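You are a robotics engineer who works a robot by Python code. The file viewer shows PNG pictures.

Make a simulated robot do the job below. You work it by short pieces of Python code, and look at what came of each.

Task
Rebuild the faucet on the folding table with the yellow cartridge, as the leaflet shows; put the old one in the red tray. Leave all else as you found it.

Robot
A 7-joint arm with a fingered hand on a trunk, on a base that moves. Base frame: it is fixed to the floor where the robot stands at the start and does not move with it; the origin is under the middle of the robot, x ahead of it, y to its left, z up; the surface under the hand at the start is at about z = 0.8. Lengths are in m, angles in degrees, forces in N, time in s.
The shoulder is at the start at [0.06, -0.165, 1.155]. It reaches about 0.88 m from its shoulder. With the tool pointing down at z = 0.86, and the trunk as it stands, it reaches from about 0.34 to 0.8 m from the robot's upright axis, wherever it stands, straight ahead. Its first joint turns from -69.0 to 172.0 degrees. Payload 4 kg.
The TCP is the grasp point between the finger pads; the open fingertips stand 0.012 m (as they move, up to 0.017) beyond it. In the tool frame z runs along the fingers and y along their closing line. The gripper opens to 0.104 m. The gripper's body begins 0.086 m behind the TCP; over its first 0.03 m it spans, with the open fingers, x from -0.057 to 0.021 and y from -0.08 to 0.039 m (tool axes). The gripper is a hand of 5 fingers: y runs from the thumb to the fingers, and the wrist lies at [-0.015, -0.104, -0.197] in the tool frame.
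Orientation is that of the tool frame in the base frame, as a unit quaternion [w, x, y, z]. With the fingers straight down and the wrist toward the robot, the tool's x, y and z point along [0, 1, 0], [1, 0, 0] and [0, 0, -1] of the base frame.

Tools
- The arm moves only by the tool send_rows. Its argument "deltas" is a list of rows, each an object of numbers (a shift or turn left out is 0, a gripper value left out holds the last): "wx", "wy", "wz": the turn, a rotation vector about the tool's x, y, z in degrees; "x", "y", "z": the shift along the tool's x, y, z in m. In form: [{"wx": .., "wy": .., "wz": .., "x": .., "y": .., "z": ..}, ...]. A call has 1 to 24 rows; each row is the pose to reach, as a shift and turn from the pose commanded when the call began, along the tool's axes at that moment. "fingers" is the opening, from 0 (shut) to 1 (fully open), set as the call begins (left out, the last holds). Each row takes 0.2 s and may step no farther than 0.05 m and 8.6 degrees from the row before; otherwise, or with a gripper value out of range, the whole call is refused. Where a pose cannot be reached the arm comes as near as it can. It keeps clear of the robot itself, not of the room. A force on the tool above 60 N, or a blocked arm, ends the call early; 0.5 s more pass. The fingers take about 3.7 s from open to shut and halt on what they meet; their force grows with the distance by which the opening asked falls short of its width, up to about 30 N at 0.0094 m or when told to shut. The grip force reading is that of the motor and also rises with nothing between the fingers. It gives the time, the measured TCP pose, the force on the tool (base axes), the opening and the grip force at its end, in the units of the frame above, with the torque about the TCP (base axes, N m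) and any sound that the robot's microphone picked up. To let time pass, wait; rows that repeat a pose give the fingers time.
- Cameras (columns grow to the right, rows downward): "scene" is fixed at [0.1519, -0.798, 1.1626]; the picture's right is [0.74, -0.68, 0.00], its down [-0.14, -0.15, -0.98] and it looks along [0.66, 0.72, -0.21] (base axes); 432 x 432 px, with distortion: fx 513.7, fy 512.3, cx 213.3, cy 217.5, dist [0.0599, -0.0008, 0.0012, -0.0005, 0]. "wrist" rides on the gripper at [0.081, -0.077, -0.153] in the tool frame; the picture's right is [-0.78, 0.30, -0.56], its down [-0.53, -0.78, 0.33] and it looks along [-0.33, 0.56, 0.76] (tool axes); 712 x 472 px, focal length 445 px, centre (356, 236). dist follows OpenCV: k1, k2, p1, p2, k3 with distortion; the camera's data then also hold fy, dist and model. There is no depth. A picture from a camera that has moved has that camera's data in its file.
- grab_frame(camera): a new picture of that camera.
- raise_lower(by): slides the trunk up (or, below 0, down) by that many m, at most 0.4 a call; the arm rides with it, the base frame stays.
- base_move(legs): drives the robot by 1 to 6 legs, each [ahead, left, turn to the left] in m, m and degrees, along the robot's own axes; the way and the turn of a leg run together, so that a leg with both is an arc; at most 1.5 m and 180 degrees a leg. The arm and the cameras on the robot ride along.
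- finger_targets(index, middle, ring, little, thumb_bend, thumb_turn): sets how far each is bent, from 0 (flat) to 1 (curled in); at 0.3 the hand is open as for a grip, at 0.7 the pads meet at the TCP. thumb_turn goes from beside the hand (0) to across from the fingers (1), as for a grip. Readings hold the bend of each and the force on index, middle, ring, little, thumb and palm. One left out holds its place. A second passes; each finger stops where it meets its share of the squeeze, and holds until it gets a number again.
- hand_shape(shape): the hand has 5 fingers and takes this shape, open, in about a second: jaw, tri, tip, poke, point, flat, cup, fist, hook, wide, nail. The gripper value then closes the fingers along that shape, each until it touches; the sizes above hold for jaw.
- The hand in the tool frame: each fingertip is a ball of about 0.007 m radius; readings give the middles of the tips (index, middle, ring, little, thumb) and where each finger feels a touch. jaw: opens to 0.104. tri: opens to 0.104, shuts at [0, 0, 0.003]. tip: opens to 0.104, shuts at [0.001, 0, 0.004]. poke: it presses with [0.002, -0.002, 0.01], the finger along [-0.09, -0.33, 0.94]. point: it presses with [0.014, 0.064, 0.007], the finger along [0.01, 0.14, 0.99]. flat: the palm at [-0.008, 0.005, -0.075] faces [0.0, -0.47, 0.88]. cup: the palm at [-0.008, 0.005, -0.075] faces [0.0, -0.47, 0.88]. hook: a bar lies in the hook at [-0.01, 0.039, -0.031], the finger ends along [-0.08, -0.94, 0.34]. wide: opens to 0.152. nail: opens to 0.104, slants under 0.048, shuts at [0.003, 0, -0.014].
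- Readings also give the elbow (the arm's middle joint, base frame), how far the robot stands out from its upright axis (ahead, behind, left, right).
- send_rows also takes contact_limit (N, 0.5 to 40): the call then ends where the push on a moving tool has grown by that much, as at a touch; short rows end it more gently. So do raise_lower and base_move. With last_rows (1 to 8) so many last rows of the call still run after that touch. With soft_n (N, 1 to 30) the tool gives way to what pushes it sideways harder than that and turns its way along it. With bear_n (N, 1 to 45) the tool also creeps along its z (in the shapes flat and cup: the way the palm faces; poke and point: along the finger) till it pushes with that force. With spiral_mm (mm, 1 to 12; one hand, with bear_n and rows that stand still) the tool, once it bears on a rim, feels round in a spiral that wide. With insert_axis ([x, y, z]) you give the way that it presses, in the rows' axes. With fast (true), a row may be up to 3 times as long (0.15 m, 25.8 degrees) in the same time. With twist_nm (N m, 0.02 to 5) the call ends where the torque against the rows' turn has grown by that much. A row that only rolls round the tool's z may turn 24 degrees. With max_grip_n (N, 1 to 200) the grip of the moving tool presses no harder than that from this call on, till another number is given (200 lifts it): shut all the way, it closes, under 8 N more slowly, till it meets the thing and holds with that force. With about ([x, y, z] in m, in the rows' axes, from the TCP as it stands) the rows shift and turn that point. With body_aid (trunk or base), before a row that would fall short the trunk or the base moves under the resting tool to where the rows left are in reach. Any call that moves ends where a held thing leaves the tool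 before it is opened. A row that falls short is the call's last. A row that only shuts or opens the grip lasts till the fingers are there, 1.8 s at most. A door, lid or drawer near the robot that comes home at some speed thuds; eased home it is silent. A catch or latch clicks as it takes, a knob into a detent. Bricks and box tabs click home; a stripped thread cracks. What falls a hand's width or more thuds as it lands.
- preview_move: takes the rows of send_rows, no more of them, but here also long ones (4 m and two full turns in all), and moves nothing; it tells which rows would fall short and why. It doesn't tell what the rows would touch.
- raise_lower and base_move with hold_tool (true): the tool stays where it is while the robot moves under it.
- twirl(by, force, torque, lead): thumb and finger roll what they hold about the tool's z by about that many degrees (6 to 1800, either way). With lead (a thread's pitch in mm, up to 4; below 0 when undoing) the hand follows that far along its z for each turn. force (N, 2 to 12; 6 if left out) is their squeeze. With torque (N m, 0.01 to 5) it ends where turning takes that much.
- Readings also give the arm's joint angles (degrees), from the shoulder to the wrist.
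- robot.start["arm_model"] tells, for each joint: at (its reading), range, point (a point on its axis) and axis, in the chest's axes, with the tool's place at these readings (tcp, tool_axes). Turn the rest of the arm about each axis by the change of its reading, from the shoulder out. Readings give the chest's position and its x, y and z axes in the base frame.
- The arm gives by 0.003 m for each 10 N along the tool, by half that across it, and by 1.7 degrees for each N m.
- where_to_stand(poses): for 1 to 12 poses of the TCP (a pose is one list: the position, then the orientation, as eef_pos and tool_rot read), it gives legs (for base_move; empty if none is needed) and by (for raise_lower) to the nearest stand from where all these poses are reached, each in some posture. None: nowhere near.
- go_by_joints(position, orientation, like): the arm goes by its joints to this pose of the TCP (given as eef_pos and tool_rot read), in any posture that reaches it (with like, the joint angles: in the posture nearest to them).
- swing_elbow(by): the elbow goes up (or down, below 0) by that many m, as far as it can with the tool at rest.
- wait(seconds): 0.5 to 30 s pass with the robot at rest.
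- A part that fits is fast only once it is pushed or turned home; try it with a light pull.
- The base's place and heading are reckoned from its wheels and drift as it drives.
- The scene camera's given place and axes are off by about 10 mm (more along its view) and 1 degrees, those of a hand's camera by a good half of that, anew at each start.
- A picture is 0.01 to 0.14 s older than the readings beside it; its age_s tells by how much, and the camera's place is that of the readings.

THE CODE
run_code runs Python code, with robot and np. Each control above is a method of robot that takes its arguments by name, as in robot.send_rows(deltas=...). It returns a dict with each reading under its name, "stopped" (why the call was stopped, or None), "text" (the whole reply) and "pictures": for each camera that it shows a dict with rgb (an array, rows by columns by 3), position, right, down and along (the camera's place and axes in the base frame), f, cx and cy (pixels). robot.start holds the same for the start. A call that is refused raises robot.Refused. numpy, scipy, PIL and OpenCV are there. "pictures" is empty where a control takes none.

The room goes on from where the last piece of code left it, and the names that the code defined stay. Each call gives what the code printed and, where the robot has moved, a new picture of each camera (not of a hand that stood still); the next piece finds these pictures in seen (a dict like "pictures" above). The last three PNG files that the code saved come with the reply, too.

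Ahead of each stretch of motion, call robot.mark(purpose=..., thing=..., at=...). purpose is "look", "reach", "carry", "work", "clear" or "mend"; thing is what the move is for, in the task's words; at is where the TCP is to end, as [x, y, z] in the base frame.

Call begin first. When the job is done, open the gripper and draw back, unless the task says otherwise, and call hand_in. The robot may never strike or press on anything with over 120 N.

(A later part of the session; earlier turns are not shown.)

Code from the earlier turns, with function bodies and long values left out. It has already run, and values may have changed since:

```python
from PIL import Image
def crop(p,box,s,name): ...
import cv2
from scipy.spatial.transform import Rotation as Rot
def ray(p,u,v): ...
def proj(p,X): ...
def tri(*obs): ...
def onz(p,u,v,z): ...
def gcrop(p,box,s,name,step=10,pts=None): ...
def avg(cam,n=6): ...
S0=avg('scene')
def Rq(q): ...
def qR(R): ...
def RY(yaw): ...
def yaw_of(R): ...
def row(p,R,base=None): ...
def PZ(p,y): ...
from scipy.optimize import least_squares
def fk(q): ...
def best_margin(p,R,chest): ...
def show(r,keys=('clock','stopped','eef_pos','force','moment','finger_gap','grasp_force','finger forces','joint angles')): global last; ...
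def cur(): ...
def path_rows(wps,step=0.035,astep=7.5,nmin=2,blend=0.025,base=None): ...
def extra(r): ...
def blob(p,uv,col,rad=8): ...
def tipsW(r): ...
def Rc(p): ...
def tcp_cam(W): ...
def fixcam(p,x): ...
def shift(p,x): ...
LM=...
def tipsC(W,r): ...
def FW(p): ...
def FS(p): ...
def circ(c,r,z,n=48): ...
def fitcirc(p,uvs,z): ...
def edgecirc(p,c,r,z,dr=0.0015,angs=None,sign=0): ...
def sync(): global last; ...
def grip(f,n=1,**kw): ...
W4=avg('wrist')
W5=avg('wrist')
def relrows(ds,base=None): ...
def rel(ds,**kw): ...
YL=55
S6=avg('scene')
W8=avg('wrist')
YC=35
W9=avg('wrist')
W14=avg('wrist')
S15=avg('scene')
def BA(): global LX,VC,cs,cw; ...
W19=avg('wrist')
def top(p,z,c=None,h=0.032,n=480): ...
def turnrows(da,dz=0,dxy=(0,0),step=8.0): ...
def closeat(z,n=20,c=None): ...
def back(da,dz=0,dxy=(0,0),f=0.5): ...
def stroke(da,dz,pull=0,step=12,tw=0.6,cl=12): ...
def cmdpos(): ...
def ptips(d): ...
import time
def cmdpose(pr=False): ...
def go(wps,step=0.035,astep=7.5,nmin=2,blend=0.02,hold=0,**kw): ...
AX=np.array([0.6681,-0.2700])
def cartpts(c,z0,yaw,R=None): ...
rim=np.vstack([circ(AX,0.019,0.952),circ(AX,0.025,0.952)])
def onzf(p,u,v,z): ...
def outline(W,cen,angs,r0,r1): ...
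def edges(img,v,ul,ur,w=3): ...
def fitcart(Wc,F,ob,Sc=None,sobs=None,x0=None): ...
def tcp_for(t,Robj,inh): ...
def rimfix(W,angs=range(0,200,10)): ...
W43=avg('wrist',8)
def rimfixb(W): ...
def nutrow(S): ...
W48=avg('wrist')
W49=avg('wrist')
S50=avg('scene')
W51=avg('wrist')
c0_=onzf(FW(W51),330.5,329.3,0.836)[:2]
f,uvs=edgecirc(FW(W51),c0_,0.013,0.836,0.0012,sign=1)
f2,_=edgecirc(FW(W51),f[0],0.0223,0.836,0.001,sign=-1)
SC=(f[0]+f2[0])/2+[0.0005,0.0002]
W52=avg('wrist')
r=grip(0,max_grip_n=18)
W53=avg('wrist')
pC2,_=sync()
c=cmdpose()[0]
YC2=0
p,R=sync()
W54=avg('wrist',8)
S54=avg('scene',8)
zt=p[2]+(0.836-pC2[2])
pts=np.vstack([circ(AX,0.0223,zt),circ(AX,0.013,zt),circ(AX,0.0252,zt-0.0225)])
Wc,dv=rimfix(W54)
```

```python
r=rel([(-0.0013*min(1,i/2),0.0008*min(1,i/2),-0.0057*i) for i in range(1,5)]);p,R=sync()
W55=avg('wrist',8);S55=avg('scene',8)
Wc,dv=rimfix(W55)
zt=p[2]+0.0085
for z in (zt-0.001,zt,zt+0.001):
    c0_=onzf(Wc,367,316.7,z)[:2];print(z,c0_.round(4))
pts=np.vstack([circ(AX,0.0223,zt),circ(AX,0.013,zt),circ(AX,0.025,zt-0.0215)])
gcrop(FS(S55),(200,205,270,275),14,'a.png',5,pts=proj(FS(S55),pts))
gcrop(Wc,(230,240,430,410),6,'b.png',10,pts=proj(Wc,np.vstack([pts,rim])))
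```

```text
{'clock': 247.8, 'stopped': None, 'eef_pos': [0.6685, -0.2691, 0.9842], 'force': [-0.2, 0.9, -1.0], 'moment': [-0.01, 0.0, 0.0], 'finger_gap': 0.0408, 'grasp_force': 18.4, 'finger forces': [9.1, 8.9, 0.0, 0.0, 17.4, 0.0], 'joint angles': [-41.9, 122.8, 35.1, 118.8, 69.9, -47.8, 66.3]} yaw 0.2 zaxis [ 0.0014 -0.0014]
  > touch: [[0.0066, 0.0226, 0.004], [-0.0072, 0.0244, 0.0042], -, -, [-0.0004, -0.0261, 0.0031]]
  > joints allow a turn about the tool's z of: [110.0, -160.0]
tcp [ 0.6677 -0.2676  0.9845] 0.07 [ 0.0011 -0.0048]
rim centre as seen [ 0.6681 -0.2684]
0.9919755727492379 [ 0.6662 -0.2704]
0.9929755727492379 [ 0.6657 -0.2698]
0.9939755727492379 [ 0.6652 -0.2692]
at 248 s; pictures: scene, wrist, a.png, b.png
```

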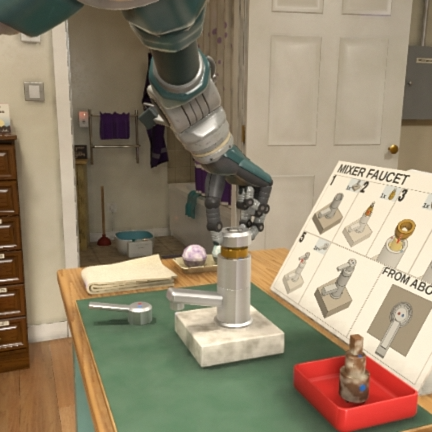

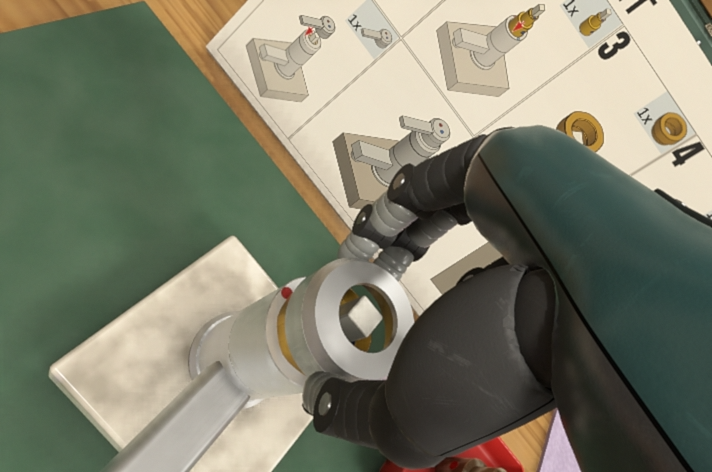

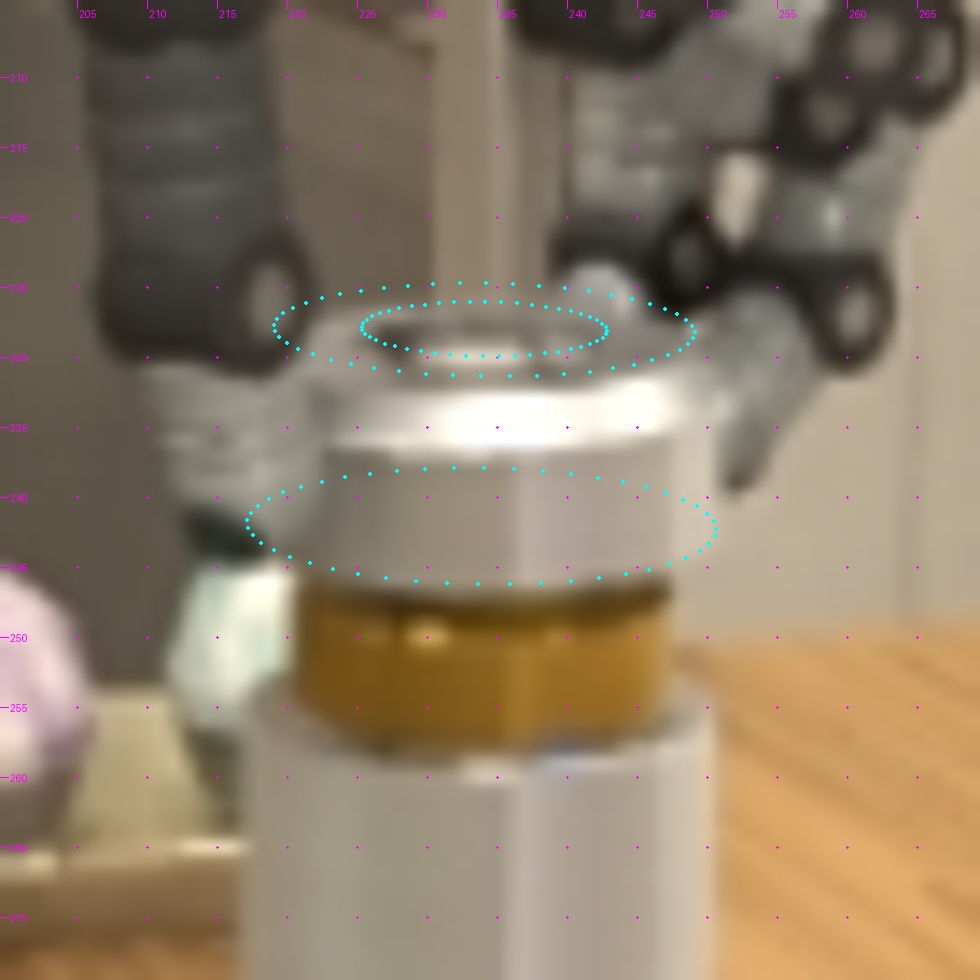

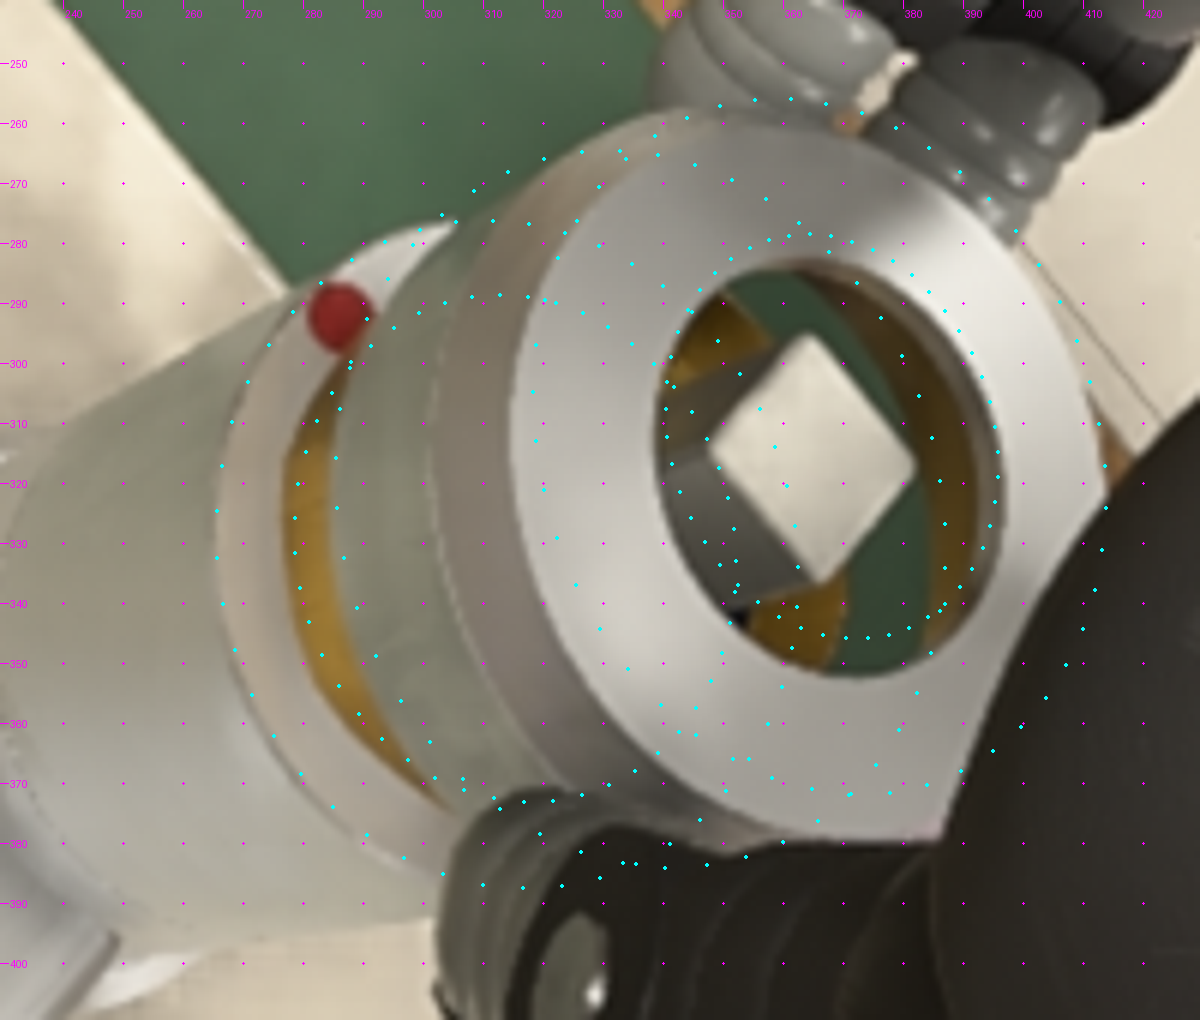

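```python
robot.mark(purpose='work',thing='chrome cap',at=[*AX,0.966])
r=rel([(0.0007,0.0009,-0.002*i) for i in range(1,14)],contact_limit=9);p,R=sync();cmdpose(True)
W56=avg('wrist',8);S56=avg('scene',8)
Image.fromarray(np.hstack([cv2.resize(S['rgb'][222:270,210:258],None,fx=12,fy=12,interpolation=cv2.INTER_CUBIC) for S in (S6,S56)])).save('a.png')
gcrop(W56,(230,240,430,410),6,'b.png',10)
```

```text
{'clock': 251.2, 'stopped': "stopped in row 13: the force on the tool changed by as much as was asked; the commanded pose now lies on the row's line, as far along as the tool got", 'eef_pos': [0.67, -0.2661, 0.9654], 'force': [0.0, -0.6, 1.5], 'moment': [0.0, 0.04, -0.06], 'finger_gap': 0.0408, 'grasp_force': 18.2, 'finger forces': [9.3, 10.2, 0.0, 0.0, 18.3, 0.0], 'joint angles': [-44.7, 123.5, 34.6, 118.7, 66.2, -46.3, 69.3]} yaw 0.0 zaxis [ 0.     -0.0028]
  > touch: [[0.006, 0.0237, 0.0037], [-0.0078, 0.0238, 0.0034], -, -, [-0.0001, -0.0253, 0.0028]]
  > joints allow a turn about the tool's z of: [110.0, -150.0]
  > heard: snap
  > stopped in row 13: the force on the tool changed by as much as was asked; the commanded pose now lies on the row's line, as far along as the tool got
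tcp [ 0.6691 -0.2669  0.9656] -0.04 [ 0.001  -0.0049]
cmd [ 0.668  -0.268   0.9642] 0.0 [ 0.0017 -0.0012]
at 251 s; pictures: scene, wrist, a.png, b.png
```

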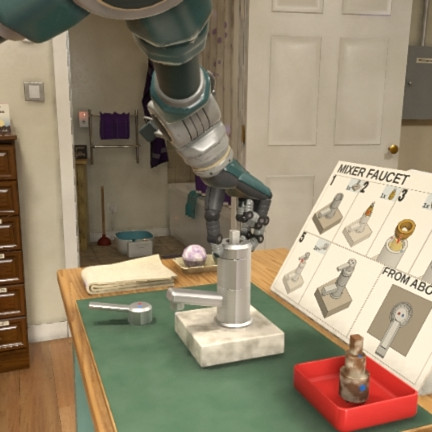

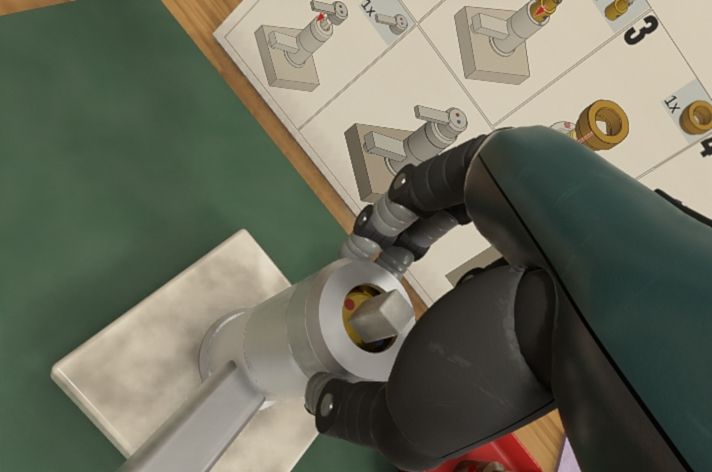

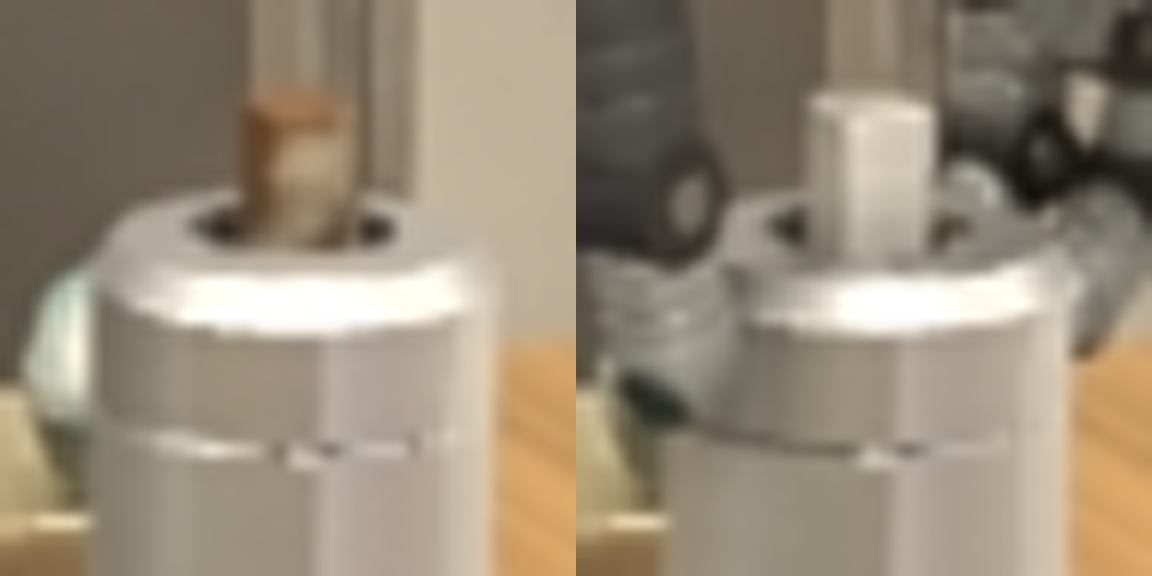

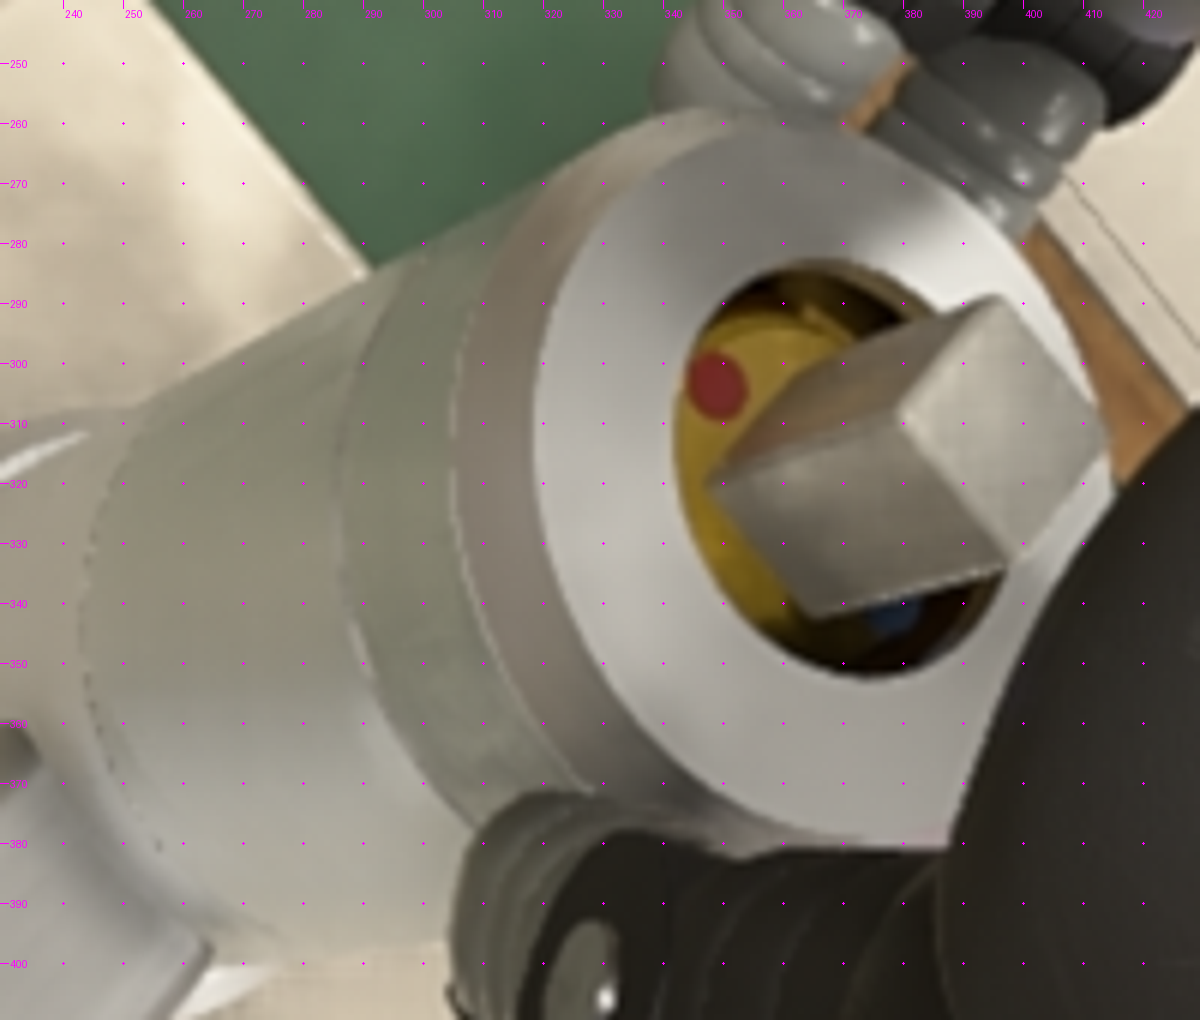

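```python
r=rel([(0,0,z) for z in (0.0008,0.0015,0.002,0.0024,0.0024,0.0024,0.0024)]);sync()
S57=avg('scene',8)
Image.fromarray(np.hstack([cv2.resize(S['rgb'][222:270,210:258],None,fx=12,fy=12,interpolation=cv2.INTER_CUBIC) for S in (S56,S57)])).save('a.png')
for W in (W9,W19):
    pass
print(tri((FW(W8),377.68,301.82),(FW(W19),*blob(W19,(143,104),'r')),(FW(W43),*blob(W43,(348,215),'r',5)),(FW(W9),*blob(W9,(15,174),'r'))))
print(tri((FW(W8),368.78,329.64),(FW(W19),*blob(W19,(131,114),'b')),(FW(W43),*blob(W43,(337,212),'b',5)),(FW(W9),*blob(W9,(9,190),'b'))))
```

```text
{'clock': 252.6, 'stopped': None, 'eef_pos': [0.6698, -0.2661, 0.9657], 'force': [1.9, -0.8, -0.3], 'moment': [0.02, 0.0, -0.04], 'finger_gap': 0.0408, 'grasp_force': 18.4, 'finger forces': [9.7, 10.6, 0.0, 0.0, 17.6, 0.0], 'joint angles': [-44.5, 123.4, 34.6, 118.8, 66.4, -46.4, 69.3]} yaw -0.0 zaxis [-0.0014 -0.0014]
  > mean force: [1.88, -0.71, -1.33]
  > touch: [[0.0053, 0.0223, 0.0047], [-0.0076, 0.0248, 0.0039], -, -, [-0.0004, -0.0246, 0.0031]]
  > joints allow a turn about the tool's z of: [110.0, -150.0]
tcp [ 0.669  -0.2679  0.9667] -0.08 [-0.0005 -0.0014]
(array([ 0.6101, -0.1014,  0.8398]), [0.0004, 0.0009, 0.0004, 0.0006])
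(array([ 0.6032, -0.1113,  0.8397]), [0.0004, 0.0009, 0.0004, 0.0006])
at 253 s; pictures: scene, wrist, a.png
```

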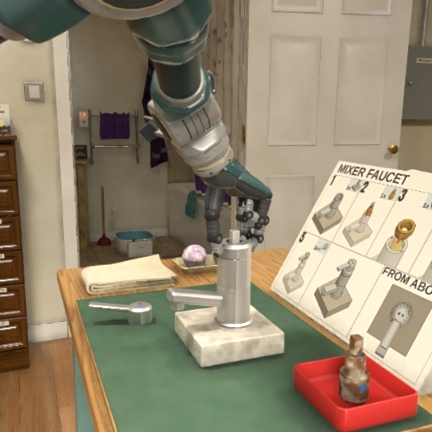

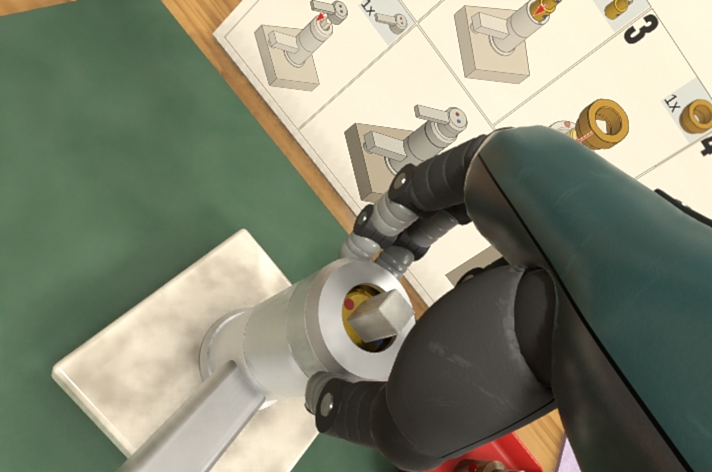

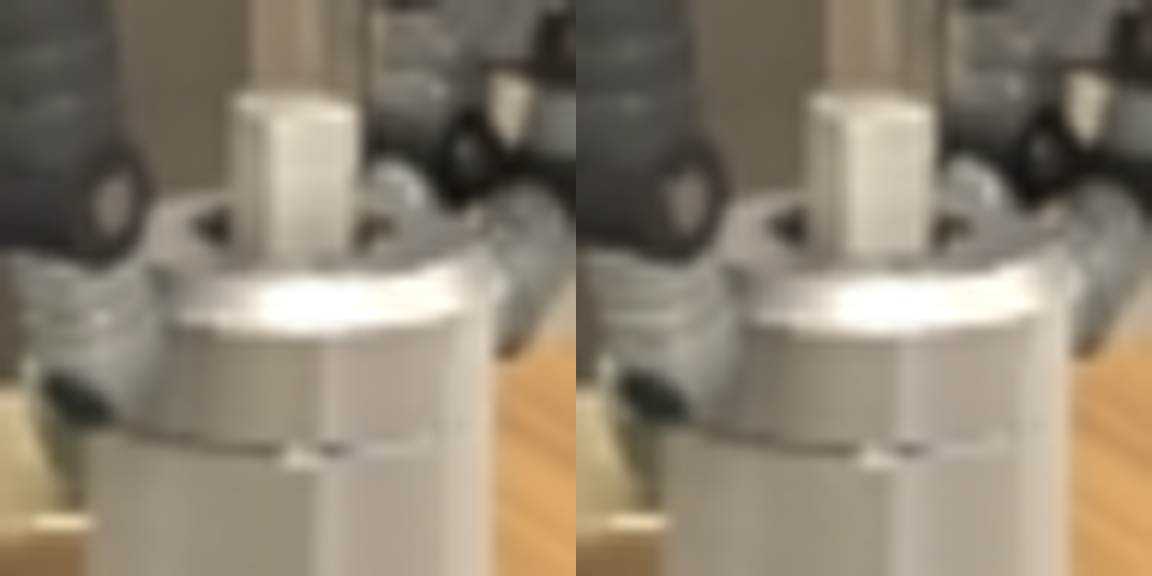

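```python
Q=np.array([onzf(FW(W55),*uv,0.9895) for uv in[(364,294.2),(382.7,317),(366.3,337.3),(347.3,314.5)]])
print(Q.mean(0),[round(np.degrees(np.arctan2(*(Q[i]-Q[i-1])[1::-1]))%90,1) for i in range(4)])
robot.mark(purpose='clear',thing='chrome cap',at=[*AX,1.02])
grip(0.6)
W58=avg('wrist');S58=avg('scene',8)
c=cmdpose()[0];SL=np.array([0.6070,-0.1070])
robot.mark(purpose='reach',thing='faucet lever',at=[*SL,0.830])
go([((c[0],c[1],1.035),5),((SL[0],SL[1]-0.005,1.0),YL-5),((*SL,0.90),YL),((*SL,0.862),YL)],step=0.035,blend=0.02,astep=8)
p,R=sync()
W59=avg('wrist')
a=blob(W59,proj(FW(W59),[0.6101,-0.1014,0.8398]),'r',14);b=blob(W59,proj(FW(W59),[0.6032,-0.1113,0.8398]),'b',14)
A,B=onzf(FW(W59),*a,0.8398),onzf(FW(W59),*b,0.8398);print((A+B)/2,np.degrees(np.arctan2(*(A-B)[1::-1])))
```

```text
[ 0.66749522 -0.26921992  0.9895    ] [np.float64(70.5), np.float64(69.3), np.float64(68.5), np.float64(69.4)]
{'clock': 254.1, 'stopped': None, 'eef_pos': [0.6672, -0.2673, 0.9662], 'force': [-0.1, -0.5, 0.0], 'moment': [0.03, 0.01, 0.0], 'finger_gap': 0.0628, 'grasp_force': 0.1, 'finger forces': [0.1, 0.1, 0.1, 0.0, 0.1, 0.1], 'joint angles': [-44.5, 123.4, 34.6, 118.7, 66.5, -46.4, 69.2]} yaw -0.0 zaxis [-0.0014 -0.0014]
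  > mean force: [0.73, -0.37, -0.34]
  > joints allow a turn about the tool's z of: [110.0, -150.0]
[[0.0082, 0.0381, 0.0038], [-0.0091, 0.0388, 0.0046], [-0.0247, -0.0068, -0.057], [-0.0369, -0.0082, -0.0632], [0.0, -0.0396, 0.0033]]
{'clock': 257.2, 'stopped': None, 'eef_pos': [0.6087, -0.1054, 0.862], 'force': [-0.6, 0.3, -0.1], 'moment': [0.02, -0.02, -0.01], 'finger_gap': 0.0619, 'grasp_force': 0.1, 'finger forces': [0.1, 0.0, 0.0, 0.0, 0.0, 0.0], 'joint angles': [-67.2, 136.2, 42.4, 118.0, 69.6, -20.2, 29.8]} yaw 55.0 zaxis [-0.0025 -0.0013]
  > joints allow a turn about the tool's z of: [0.0, 0.0]
tcp [ 0.6089 -0.1052  0.8622] 55.02 [-0.0029 -0.0007]
[ 0.60653385 -0.10632662  0.8398    ] 55.45051030953774
at 257 s; pictures: scene, wrist
```

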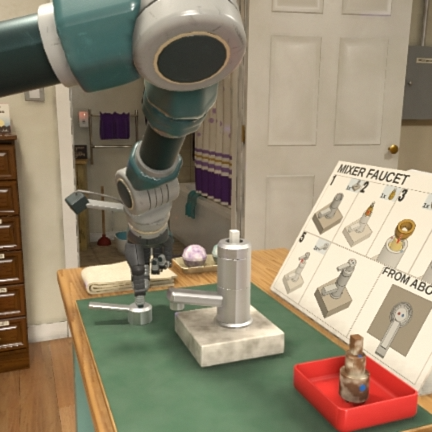

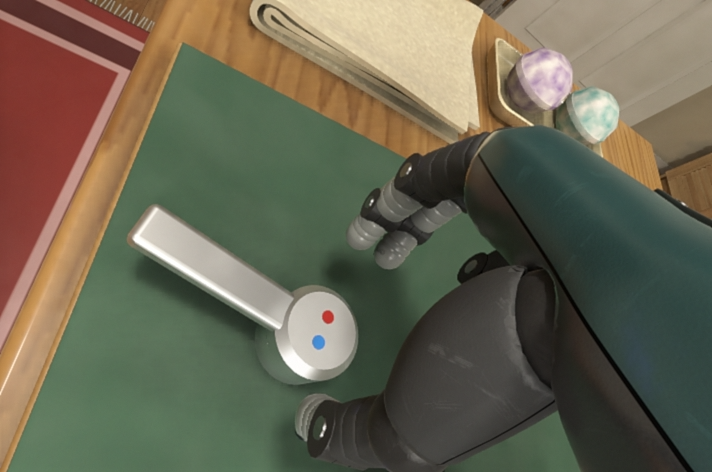

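```python
SL=np.array([0.6062,-0.1068])
go([((*SL,0.8298),55.3)],step=0.012,fingers=0.54)
p,R=sync();W60=avg('wrist')
r=grip(0,max_grip_n=18);time.sleep(0.6)
W61=avg('wrist');pL2,_=sync()
assert min(np.array(r['finger forces'])[[0,1,4]])>2
c=cmdpose()[0]
robot.mark(purpose='carry',thing='faucet lever',at=[*AX,0.992])
go([((c[0],c[1],0.92),56),((c[0]+0.005,c[1]-0.015,1.035),60),((*AX,1.04),69.2),((*AX,1.012),69.2)],step=0.032,blend=0.02)
p,R=sync()
W62=avg('wrist',8);S62=avg('scene',8)
for W in (W5,W60,W61,W62): print(blob(W,(375,297),'r',16),blob(W,(366,326),'b',16))
zt=p[2]+0.0105
pts=np.vstack([circ(AX,0.017,zt),circ(AX,0.0205,zt-0.026)])
gcrop(FS(S62),(170,195,270,265),12,'a.png',5,pts=proj(FS(S62),pts))
gcrop(FW(W62),(60,150,430,420),4,'b.png',10,pts=proj(FW(W62),np.vstack([pts,circ(AX,0.025,0.952),circ(AX,0.0223,0.9745)])))
```

```text
{'clock': 258.5, 'stopped': None, 'eef_pos': [0.607, -0.1064, 0.83], 'force': [-1.0, -0.2, -0.4], 'moment': [0.01, 0.0, -0.01], 'finger_gap': 0.0564, 'grasp_force': 0.0, 'finger forces': [0.1, 0.0, 0.0, 0.0, 0.0, 0.0], 'joint angles': [-67.4, 141.4, 35.2, 116.2, 52.1, -13.3, 47.8]} yaw 55.4 zaxis [-0.0038  0.0012]
  > joints allow a turn about the tool's z of: [0.0, 0.0]
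tcp [ 0.6067 -0.1063  0.8302] 55.37 [-0.0033 -0.0008]
{'clock': 260.2, 'stopped': None, 'eef_pos': [0.6068, -0.106, 0.8301], 'force': [-0.2, 0.9, 0.1], 'moment': [0.01, 0.01, -0.02], 'finger_gap': 0.0327, 'grasp_force': 18.1, 'finger forces': [8.3, 8.3, 0.1, 0.0, 16.0, 0.1], 'joint angles': [-67.5, 141.4, 35.3, 116.3, 52.2, -13.5, 47.8]} yaw 55.3 zaxis [-0.0025 -0.0013]
  > mean force: [-0.06, -0.03, 0.01]
  > touch: [[0.0065, 0.0187, 0.0044], [-0.0076, 0.0189, 0.0042], -, -, [-0.0007, -0.0204, 0.0022]]
  > joints allow a turn about the tool's z of: [0.0, 0.0]
[[0.0091, 0.0218, 0.0036], [-0.009, 0.0234, 0.004], [-0.0248, -0.0074, -0.0599], [-0.0347, -0.0079, -0.0665], [0.0004, -0.0264, 0.0026]]
tcp [ 0.6066 -0.106   0.8303] 55.36 [-0.0034 -0.0008]
{'clock': 263.4, 'stopped': None, 'eef_pos': [0.6669, -0.2674, 1.0108], 'force': [-0.5, 0.0, -1.3], 'moment': [0.0, -0.01, 0.01], 'finger_gap': 0.0317, 'grasp_force': 18.1, 'finger forces': [8.5, 8.5, 0.0, 0.0, 16.1, 0.1], 'joint angles': [-55.1, 118.8, 51.8, 95.4, 133.9, -56.0, -52.2]} yaw 69.0 zaxis [ 0.002  -0.0004]
  > touch: [[0.0069, 0.0181, 0.0034], [-0.0078, 0.0181, 0.0035], -, -, [-0.0011, -0.0214, 0.0034]]
  > joints allow a turn about the tool's z of: [190.0, -90.0]
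tcp [ 0.6692 -0.2662  1.0116] 68.96 [0.0038 0.0018]
(np.float64(374.12), np.float64(296.47)) (np.float64(365.12), np.float64(324.49))
(np.float64(373.43), np.float64(299.76)) (np.float64(364.35), np.float64(327.55))
(np.float64(375.28), np.float64(300.48)) (np.float64(366.61), np.float64(328.4))
(np.float64(374.09), np.float64(300.83)) (np.float64(365.36), np.float64(328.76))
at 263 s; pictures: scene, wrist, a.png, b.png
```

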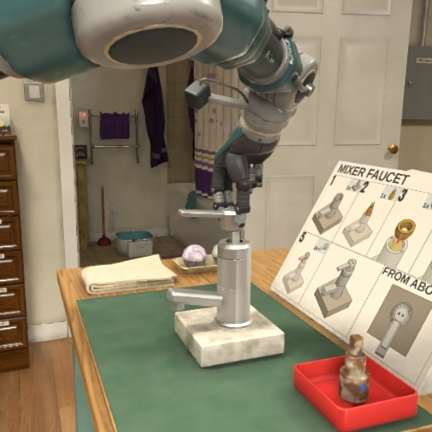

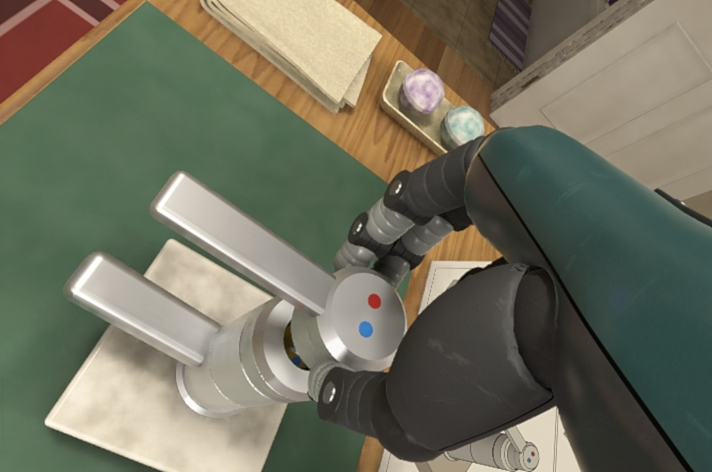

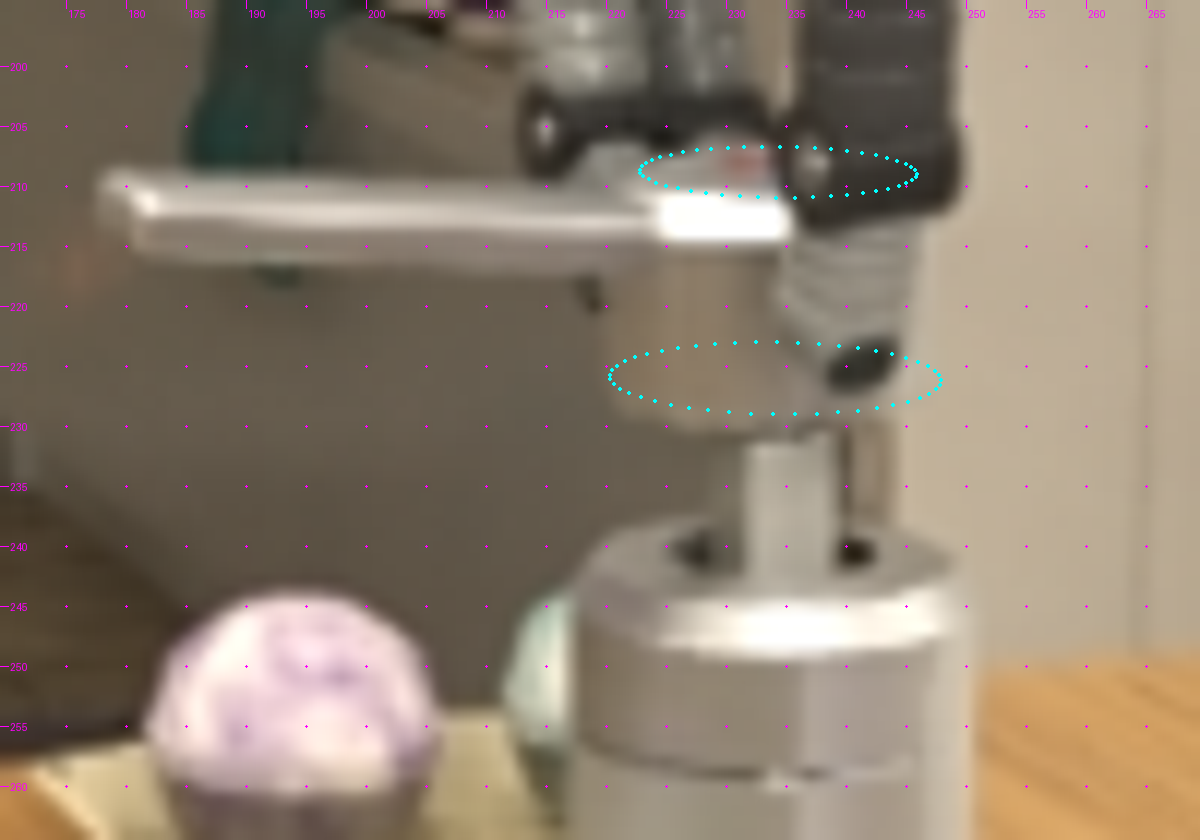

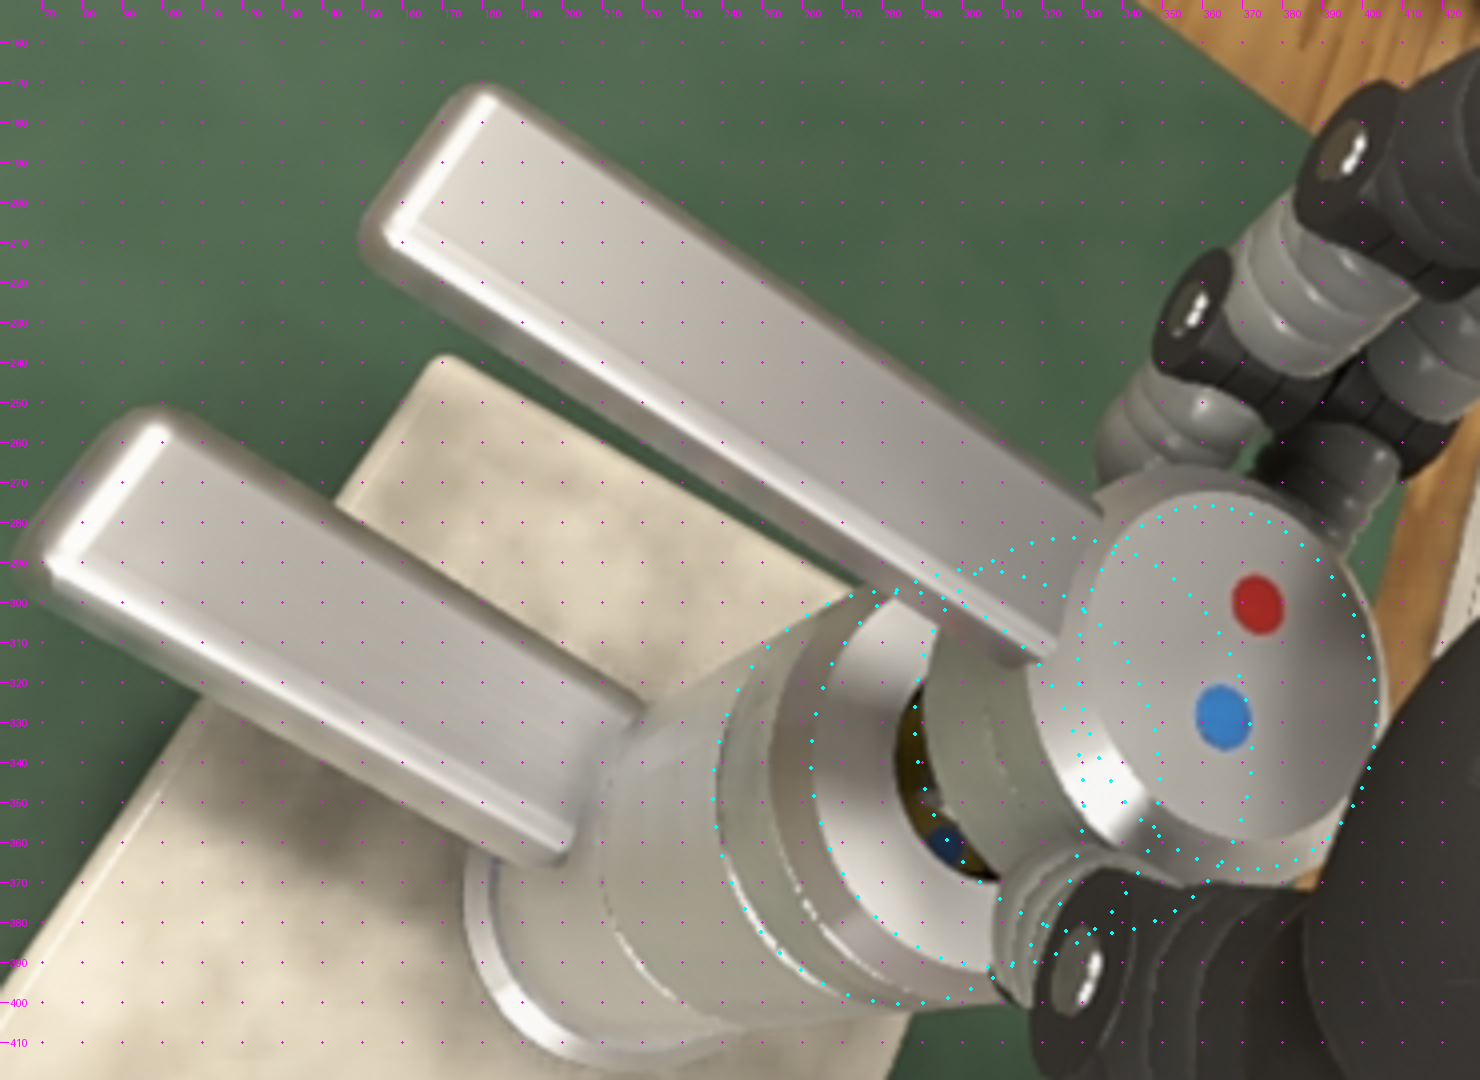

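```python
def bright(W,uv,rad=7):
    u,v=int(uv[0]),int(uv[1]);return W['rgb'][v-25:v+25,u-25:u+25]
def track(Wa,Wb,uv,h=9,s=14):
    u,v=int(uv[0]),int(uv[1]);f=lambda W:np.clip((W['rgb'][...,0].astype(np.float32)-W['rgb'][...,1]+25)/25,0,1)
    A=cv2.resize(f(Wa)[v-h:v+h+1,u-h:u+h+1],None,fx=5,fy=5);B=cv2.resize(f(Wb)[v-h-s:v+h+s+1,u-h-s:u+h+s+1],None,fx=5,fy=5)
    m=cv2.matchTemplate(B,A,cv2.TM_CCOEFF_NORMED);_,sc,_,l=cv2.minMaxLoc(m);return np.array([uv[0]+l[0]/5-s,uv[1]+l[1]/5-s]),round(sc,2)
tips62=[(181,174),(157,207.5)]
t60=[track(W62,W60,t) for t in tips62];print(t60)
ref=FW(W60);dots=lambda W:[blob(W,(375,299),'r',16),blob(W,(366,327),'b',16)]
ML=np.array([onzf(ref,*d,0.8398) for d in dots(W60)]+[onzf(ref,*t[0],0.8375) for t in t60])
cL=ML[:2].mean(0);dL=ML[2:].mean(0)-cL;yL=np.arctan2(dL[1],dL[0])-np.pi/2;print(np.degrees(yL))
ML=Rot.from_euler('z',-yL).apply(ML-cL);print(ML.round(4))
def fitlever(Wc,F,S,sred,stip):
    def res(x):
        R=Rot.from_rotvec([x[3],x[4],0])*Rot.from_euler('z',x[5]);X=R.apply(ML)+x[:3]
        return np.r_[((proj(Wc,X)-F)/np.array([.2,.2,.6,.6])[:,None]).ravel(),(proj(S,X[0])-sred)/0.4,(proj(S,X[3])-stip)/0.6,x[3:5]/0.03]
    s=least_squares(res,np.r_[AX,1.02,0,0,1.2],x_scale=[.001]*3+[.02]*3);x=s.x
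    R=Rot.from_rotvec([x[3],x[4],0])*Rot.from_euler('z',x[5])
    print('top',x[:3].round(4),'tilt',np.degrees(x[3:5]).round(2),'yaw',np.degrees(x[5]).round(1),'bottom',(R.apply([0,0,-0.026])+x[:3]).round(4),s.cost.round(1),np.sqrt(np.diag(np.linalg.inv(s.jac.T@s.jac))).round(4));return x[:3],R
f,uvs=edgecirc(FW(W62),AX,0.0223,0.9745,0.0015,angs=range(150,260,8));print(f)
print(np.mean([onzf(FW(W62),*uv,0.9745)[:2]-AX-0.0223*np.array([np.cos(a),np.sin(a)]) for uv,a in zip(uvs,np.radians(range(150,260,8)))],0))
print('slab',onz(FW(W62),170.5,237.5,LX['slab_tl'][2]),LX['slab_tl'],onz(FW(W62),44.5,421,LX['slab_tn'][2]),LX['slab_tn'])
sr=blob(S62,(231.5,208),'r',3);print(sr)
tL,RLv=fitlever(FW(W62),np.array(dots(W62)+tips62),FS(S62),sr,(181.8,211.5))
# the lever as it sat at the start
t4=[track(W62,W4,t)[0] for t in tips62]
fitlever(VC['W4'],np.array([LM['red']['W4'],LM['blue']['W4']]+t4),FS(S0),LM['red']['S'],(181.8,227))
```

```text
[(array([183.6, 166.8]), 1.0), (array([158.2, 200.5]), 1.0)]
52.49393616310282
[[ 0.006   0.0003  0.    ]
 [-0.006  -0.0003  0.    ]
 [ 0.0078  0.084  -0.0023]
 [-0.0078  0.0834 -0.0023]]
(array([ 0.668 , -0.2707]), np.float64(0.022), np.float64(0.0003))
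[ 5.20976704e-05 -1.49250347e-04]
slab [ 0.6235 -0.1835  0.8463] [ 0.62219678 -0.18339655  0.84628669] [ 0.5764 -0.3026  0.8447] [ 0.57578122 -0.30308313  0.84470296]
(np.float64(231.62), np.float64(208.1))
top [ 0.6701 -0.2674  1.0204] tilt [1.44 1.41] yaw 68.7 bottom [ 0.6694 -0.2667  0.9944] 22.2 [0.0002 0.0001 0.0002 0.0134 0.0089 0.0052]
top [ 0.6674 -0.269   1.0024] tilt [ 0.74 -0.71] yaw 68.4 bottom [ 0.6677 -0.2686  0.9764] 16.5 [0.0002 0.0001 0.0003 0.0141 0.0093 0.0056]
at 263 s; pictures: none, as the robot has not moved
```

```python
print(tri((VC['W0'],253.8,111.3),(VC['W1'],95.3,211.5),(VC['W2'],152.3,279.7),(VC['W3'],95.3,263.7),(VC['S'],181.5,226.8)),LX['red'])
for zt_ in (0.840,0.842,0.844,0.846):
    M=np.array([onzf(ref,*d,0.8398) for d in dots(W60)]+[onzf(ref,*t[0],zt_) for t in t60])
    cL=M[:2].mean(0);dL=M[2:].mean(0)-cL;yL=np.arctan2(dL[1],dL[0])-np.pi/2
    ML=Rot.from_euler('z',-yL).apply(M-cL);print(zt_,np.degrees(yL).round(1),np.degrees(np.arctan2(*(M[0]-M[1])[1::-1])).round(1))
    fitlever(FW(W62),np.array(dots(W62)+tips62),FS(S62),sr,(181.8,211.5))
    fitlever(VC['W4'],np.array([LM['red']['W4'],LM['blue']['W4']]+t4),FS(S0),LM['red']['S'],(181.8,227))
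```

```text
(array([ 0.587 , -0.2464,  1.0026]), [0.0003, 0.0002, 0.0002, 0.0004, 0.0002]) [ 0.6689311  -0.26356257  1.00328998]
0.84 53.4 55.0
top [ 0.6699 -0.2674  1.0207] tilt [0.82 0.45] yaw 69.0 bottom [ 0.6697 -0.2671  0.9947] 12.2 [0.0001 0.0001 0.0002 0.0133 0.0088 0.0051]
top [ 0.6672 -0.269   1.0026] tilt [ 0.23 -1.6 ] yaw 68.8 bottom [ 0.668  -0.2689  0.9766] 8.9 [0.0002 0.0001 0.0003 0.014  0.0091 0.0054]
0.842 54.2 55.0
top [ 0.6698 -0.2675  1.0208] tilt [ 0.35 -0.3 ] yaw 69.3 bottom [ 0.6699 -0.2673  0.9948] 7.0 [0.0001 0.0001 0.0002 0.0132 0.0086 0.005 ]
top [ 0.6672 -0.269   1.0027] tilt [-0.15 -2.3 ] yaw 69.1 bottom [ 0.6682 -0.2691  0.9767] 5.4 [0.0002 0.0001 0.0002 0.0139 0.009  0.0053]
0.844 54.9 55.0
top [ 0.6697 -0.2675  1.0208] tilt [-0.08 -1.03] yaw 69.6 bottom [ 0.6702 -0.2675  0.9948] 4.1 [0.0001 0.0001 0.0002 0.0131 0.0084 0.0048]
top [ 0.6672 -0.269   1.0026] tilt [-0.51 -2.98] yaw 69.4 bottom [ 0.6686 -0.2693  0.9767] 4.0 [0.0002 0.0001 0.0002 0.0138 0.0089 0.0051]
0.846 55.7 55.0
top [ 0.6698 -0.2675  1.0208] tilt [-0.48 -1.73] yaw 70.0 bottom [ 0.6705 -0.2677  0.9948] 3.3 [0.0001 0.0001 0.0002 0.013  0.0083 0.0047]
top [ 0.6673 -0.269   1.0025] tilt [-0.85 -3.65] yaw 69.8 bottom [ 0.6689 -0.2694  0.9766] 4.5 [0.0001 0.0001 0.0002 0.0137 0.0087 0.005 ]
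at 263 s; pictures: none, as the robot has not moved
```

```python
M=np.array([onzf(ref,*d,0.8398) for d in dots(W60)]+[onzf(ref,*t[0],0.843) for t in t60])
cL=M[:2].mean(0);dL=M[2:].mean(0)-cL;yL=np.arctan2(dL[1],dL[0])-np.pi/2;ML=Rot.from_euler('z',-yL).apply(M-cL)
r=rel([(-0.001,-0.001,-0.001),(-0.0018,-0.002,-0.002)]);sync()
def levercheck(dv=0):
    W=avg('wrist',8);S=avg('scene',8)
    f,uvs=edgecirc(FW(W),AX,0.0223,0.9745,0.0025,sign=-1,angs=list(range(120,150,5))+list(range(205,265,5)))
    X=np.array([onzf(FW(W),*uv,0.9745)[:2] for uv in uvs])
    c=least_squares(lambda c:np.linalg.norm(X-c,axis=1)-0.0223,AX,loss='soft_l1',f_scale=0.0003).x;print('cap centre as seen',c.round(4))
    Wc=shift(FW(W),[*(AX-c),0])
    sr=blob(S,(231.5,208+dv),'r',3);g=S['rgb'].astype(float).sum(2);v0=int(211.5+dv)
    col=g[v0-3:v0+5,181:183].mean(1);w=np.clip(col-col.max()+60,0,None);vt=v0-3+(w*np.arange(8)).sum()/w.sum()
    o=fitlever(Wc,np.array(dots(W)+[track(W62,W,t)[0] for t in tips62]),FS(S),sr,(181.8+sr[0]-231.6,vt));return W,S,Wc,o
W63,S63,Wc,o=levercheck(1.5)
gcrop(FS(S63),(170,195,270,265),12,'a.png',5)
gcrop(Wc,(220,240,430,420),5,'b.png',10,pts=proj(Wc,np.vstack([circ(AX,0.017,o[0][2]),circ(AX,0.025,0.952),circ(AX,0.0223,0.9745)])))
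```

```text
{'clock': 264.3, 'stopped': None, 'eef_pos': [0.6667, -0.2715, 1.0091], 'force': [0.4, 0.4, -1.5], 'moment': [-0.02, -0.04, 0.0], 'finger_gap': 0.0317, 'grasp_force': 18.4, 'finger forces': [8.5, 8.5, 0.1, 0.0, 16.0, 0.1], 'joint angles': [-55.1, 118.2, 51.6, 95.4, 133.8, -56.1, -52.6]} yaw 69.0 zaxis [ 0.002  -0.0004]
  > touch: [[0.0072, 0.018, 0.0033], [-0.0086, 0.0188, 0.0043], -, -, [-0.001, -0.02, 0.0028]]
  > joints allow a turn about the tool's z of: [190.0, -100.0]
tcp [ 0.6671 -0.2701  1.0101] 68.98 [0.0035 0.0002]
cap centre as seen [ 0.6678 -0.2713]
top [ 0.6681 -0.2701  1.0192] tilt [0.54 0.07] yaw 69.9 bottom [ 0.668  -0.2699  0.9932] 6.4 [0.0001 0.0001 0.0002 0.013  0.0084 0.0048]
at 264 s; pictures: scene, wrist, a.png, b.png
```

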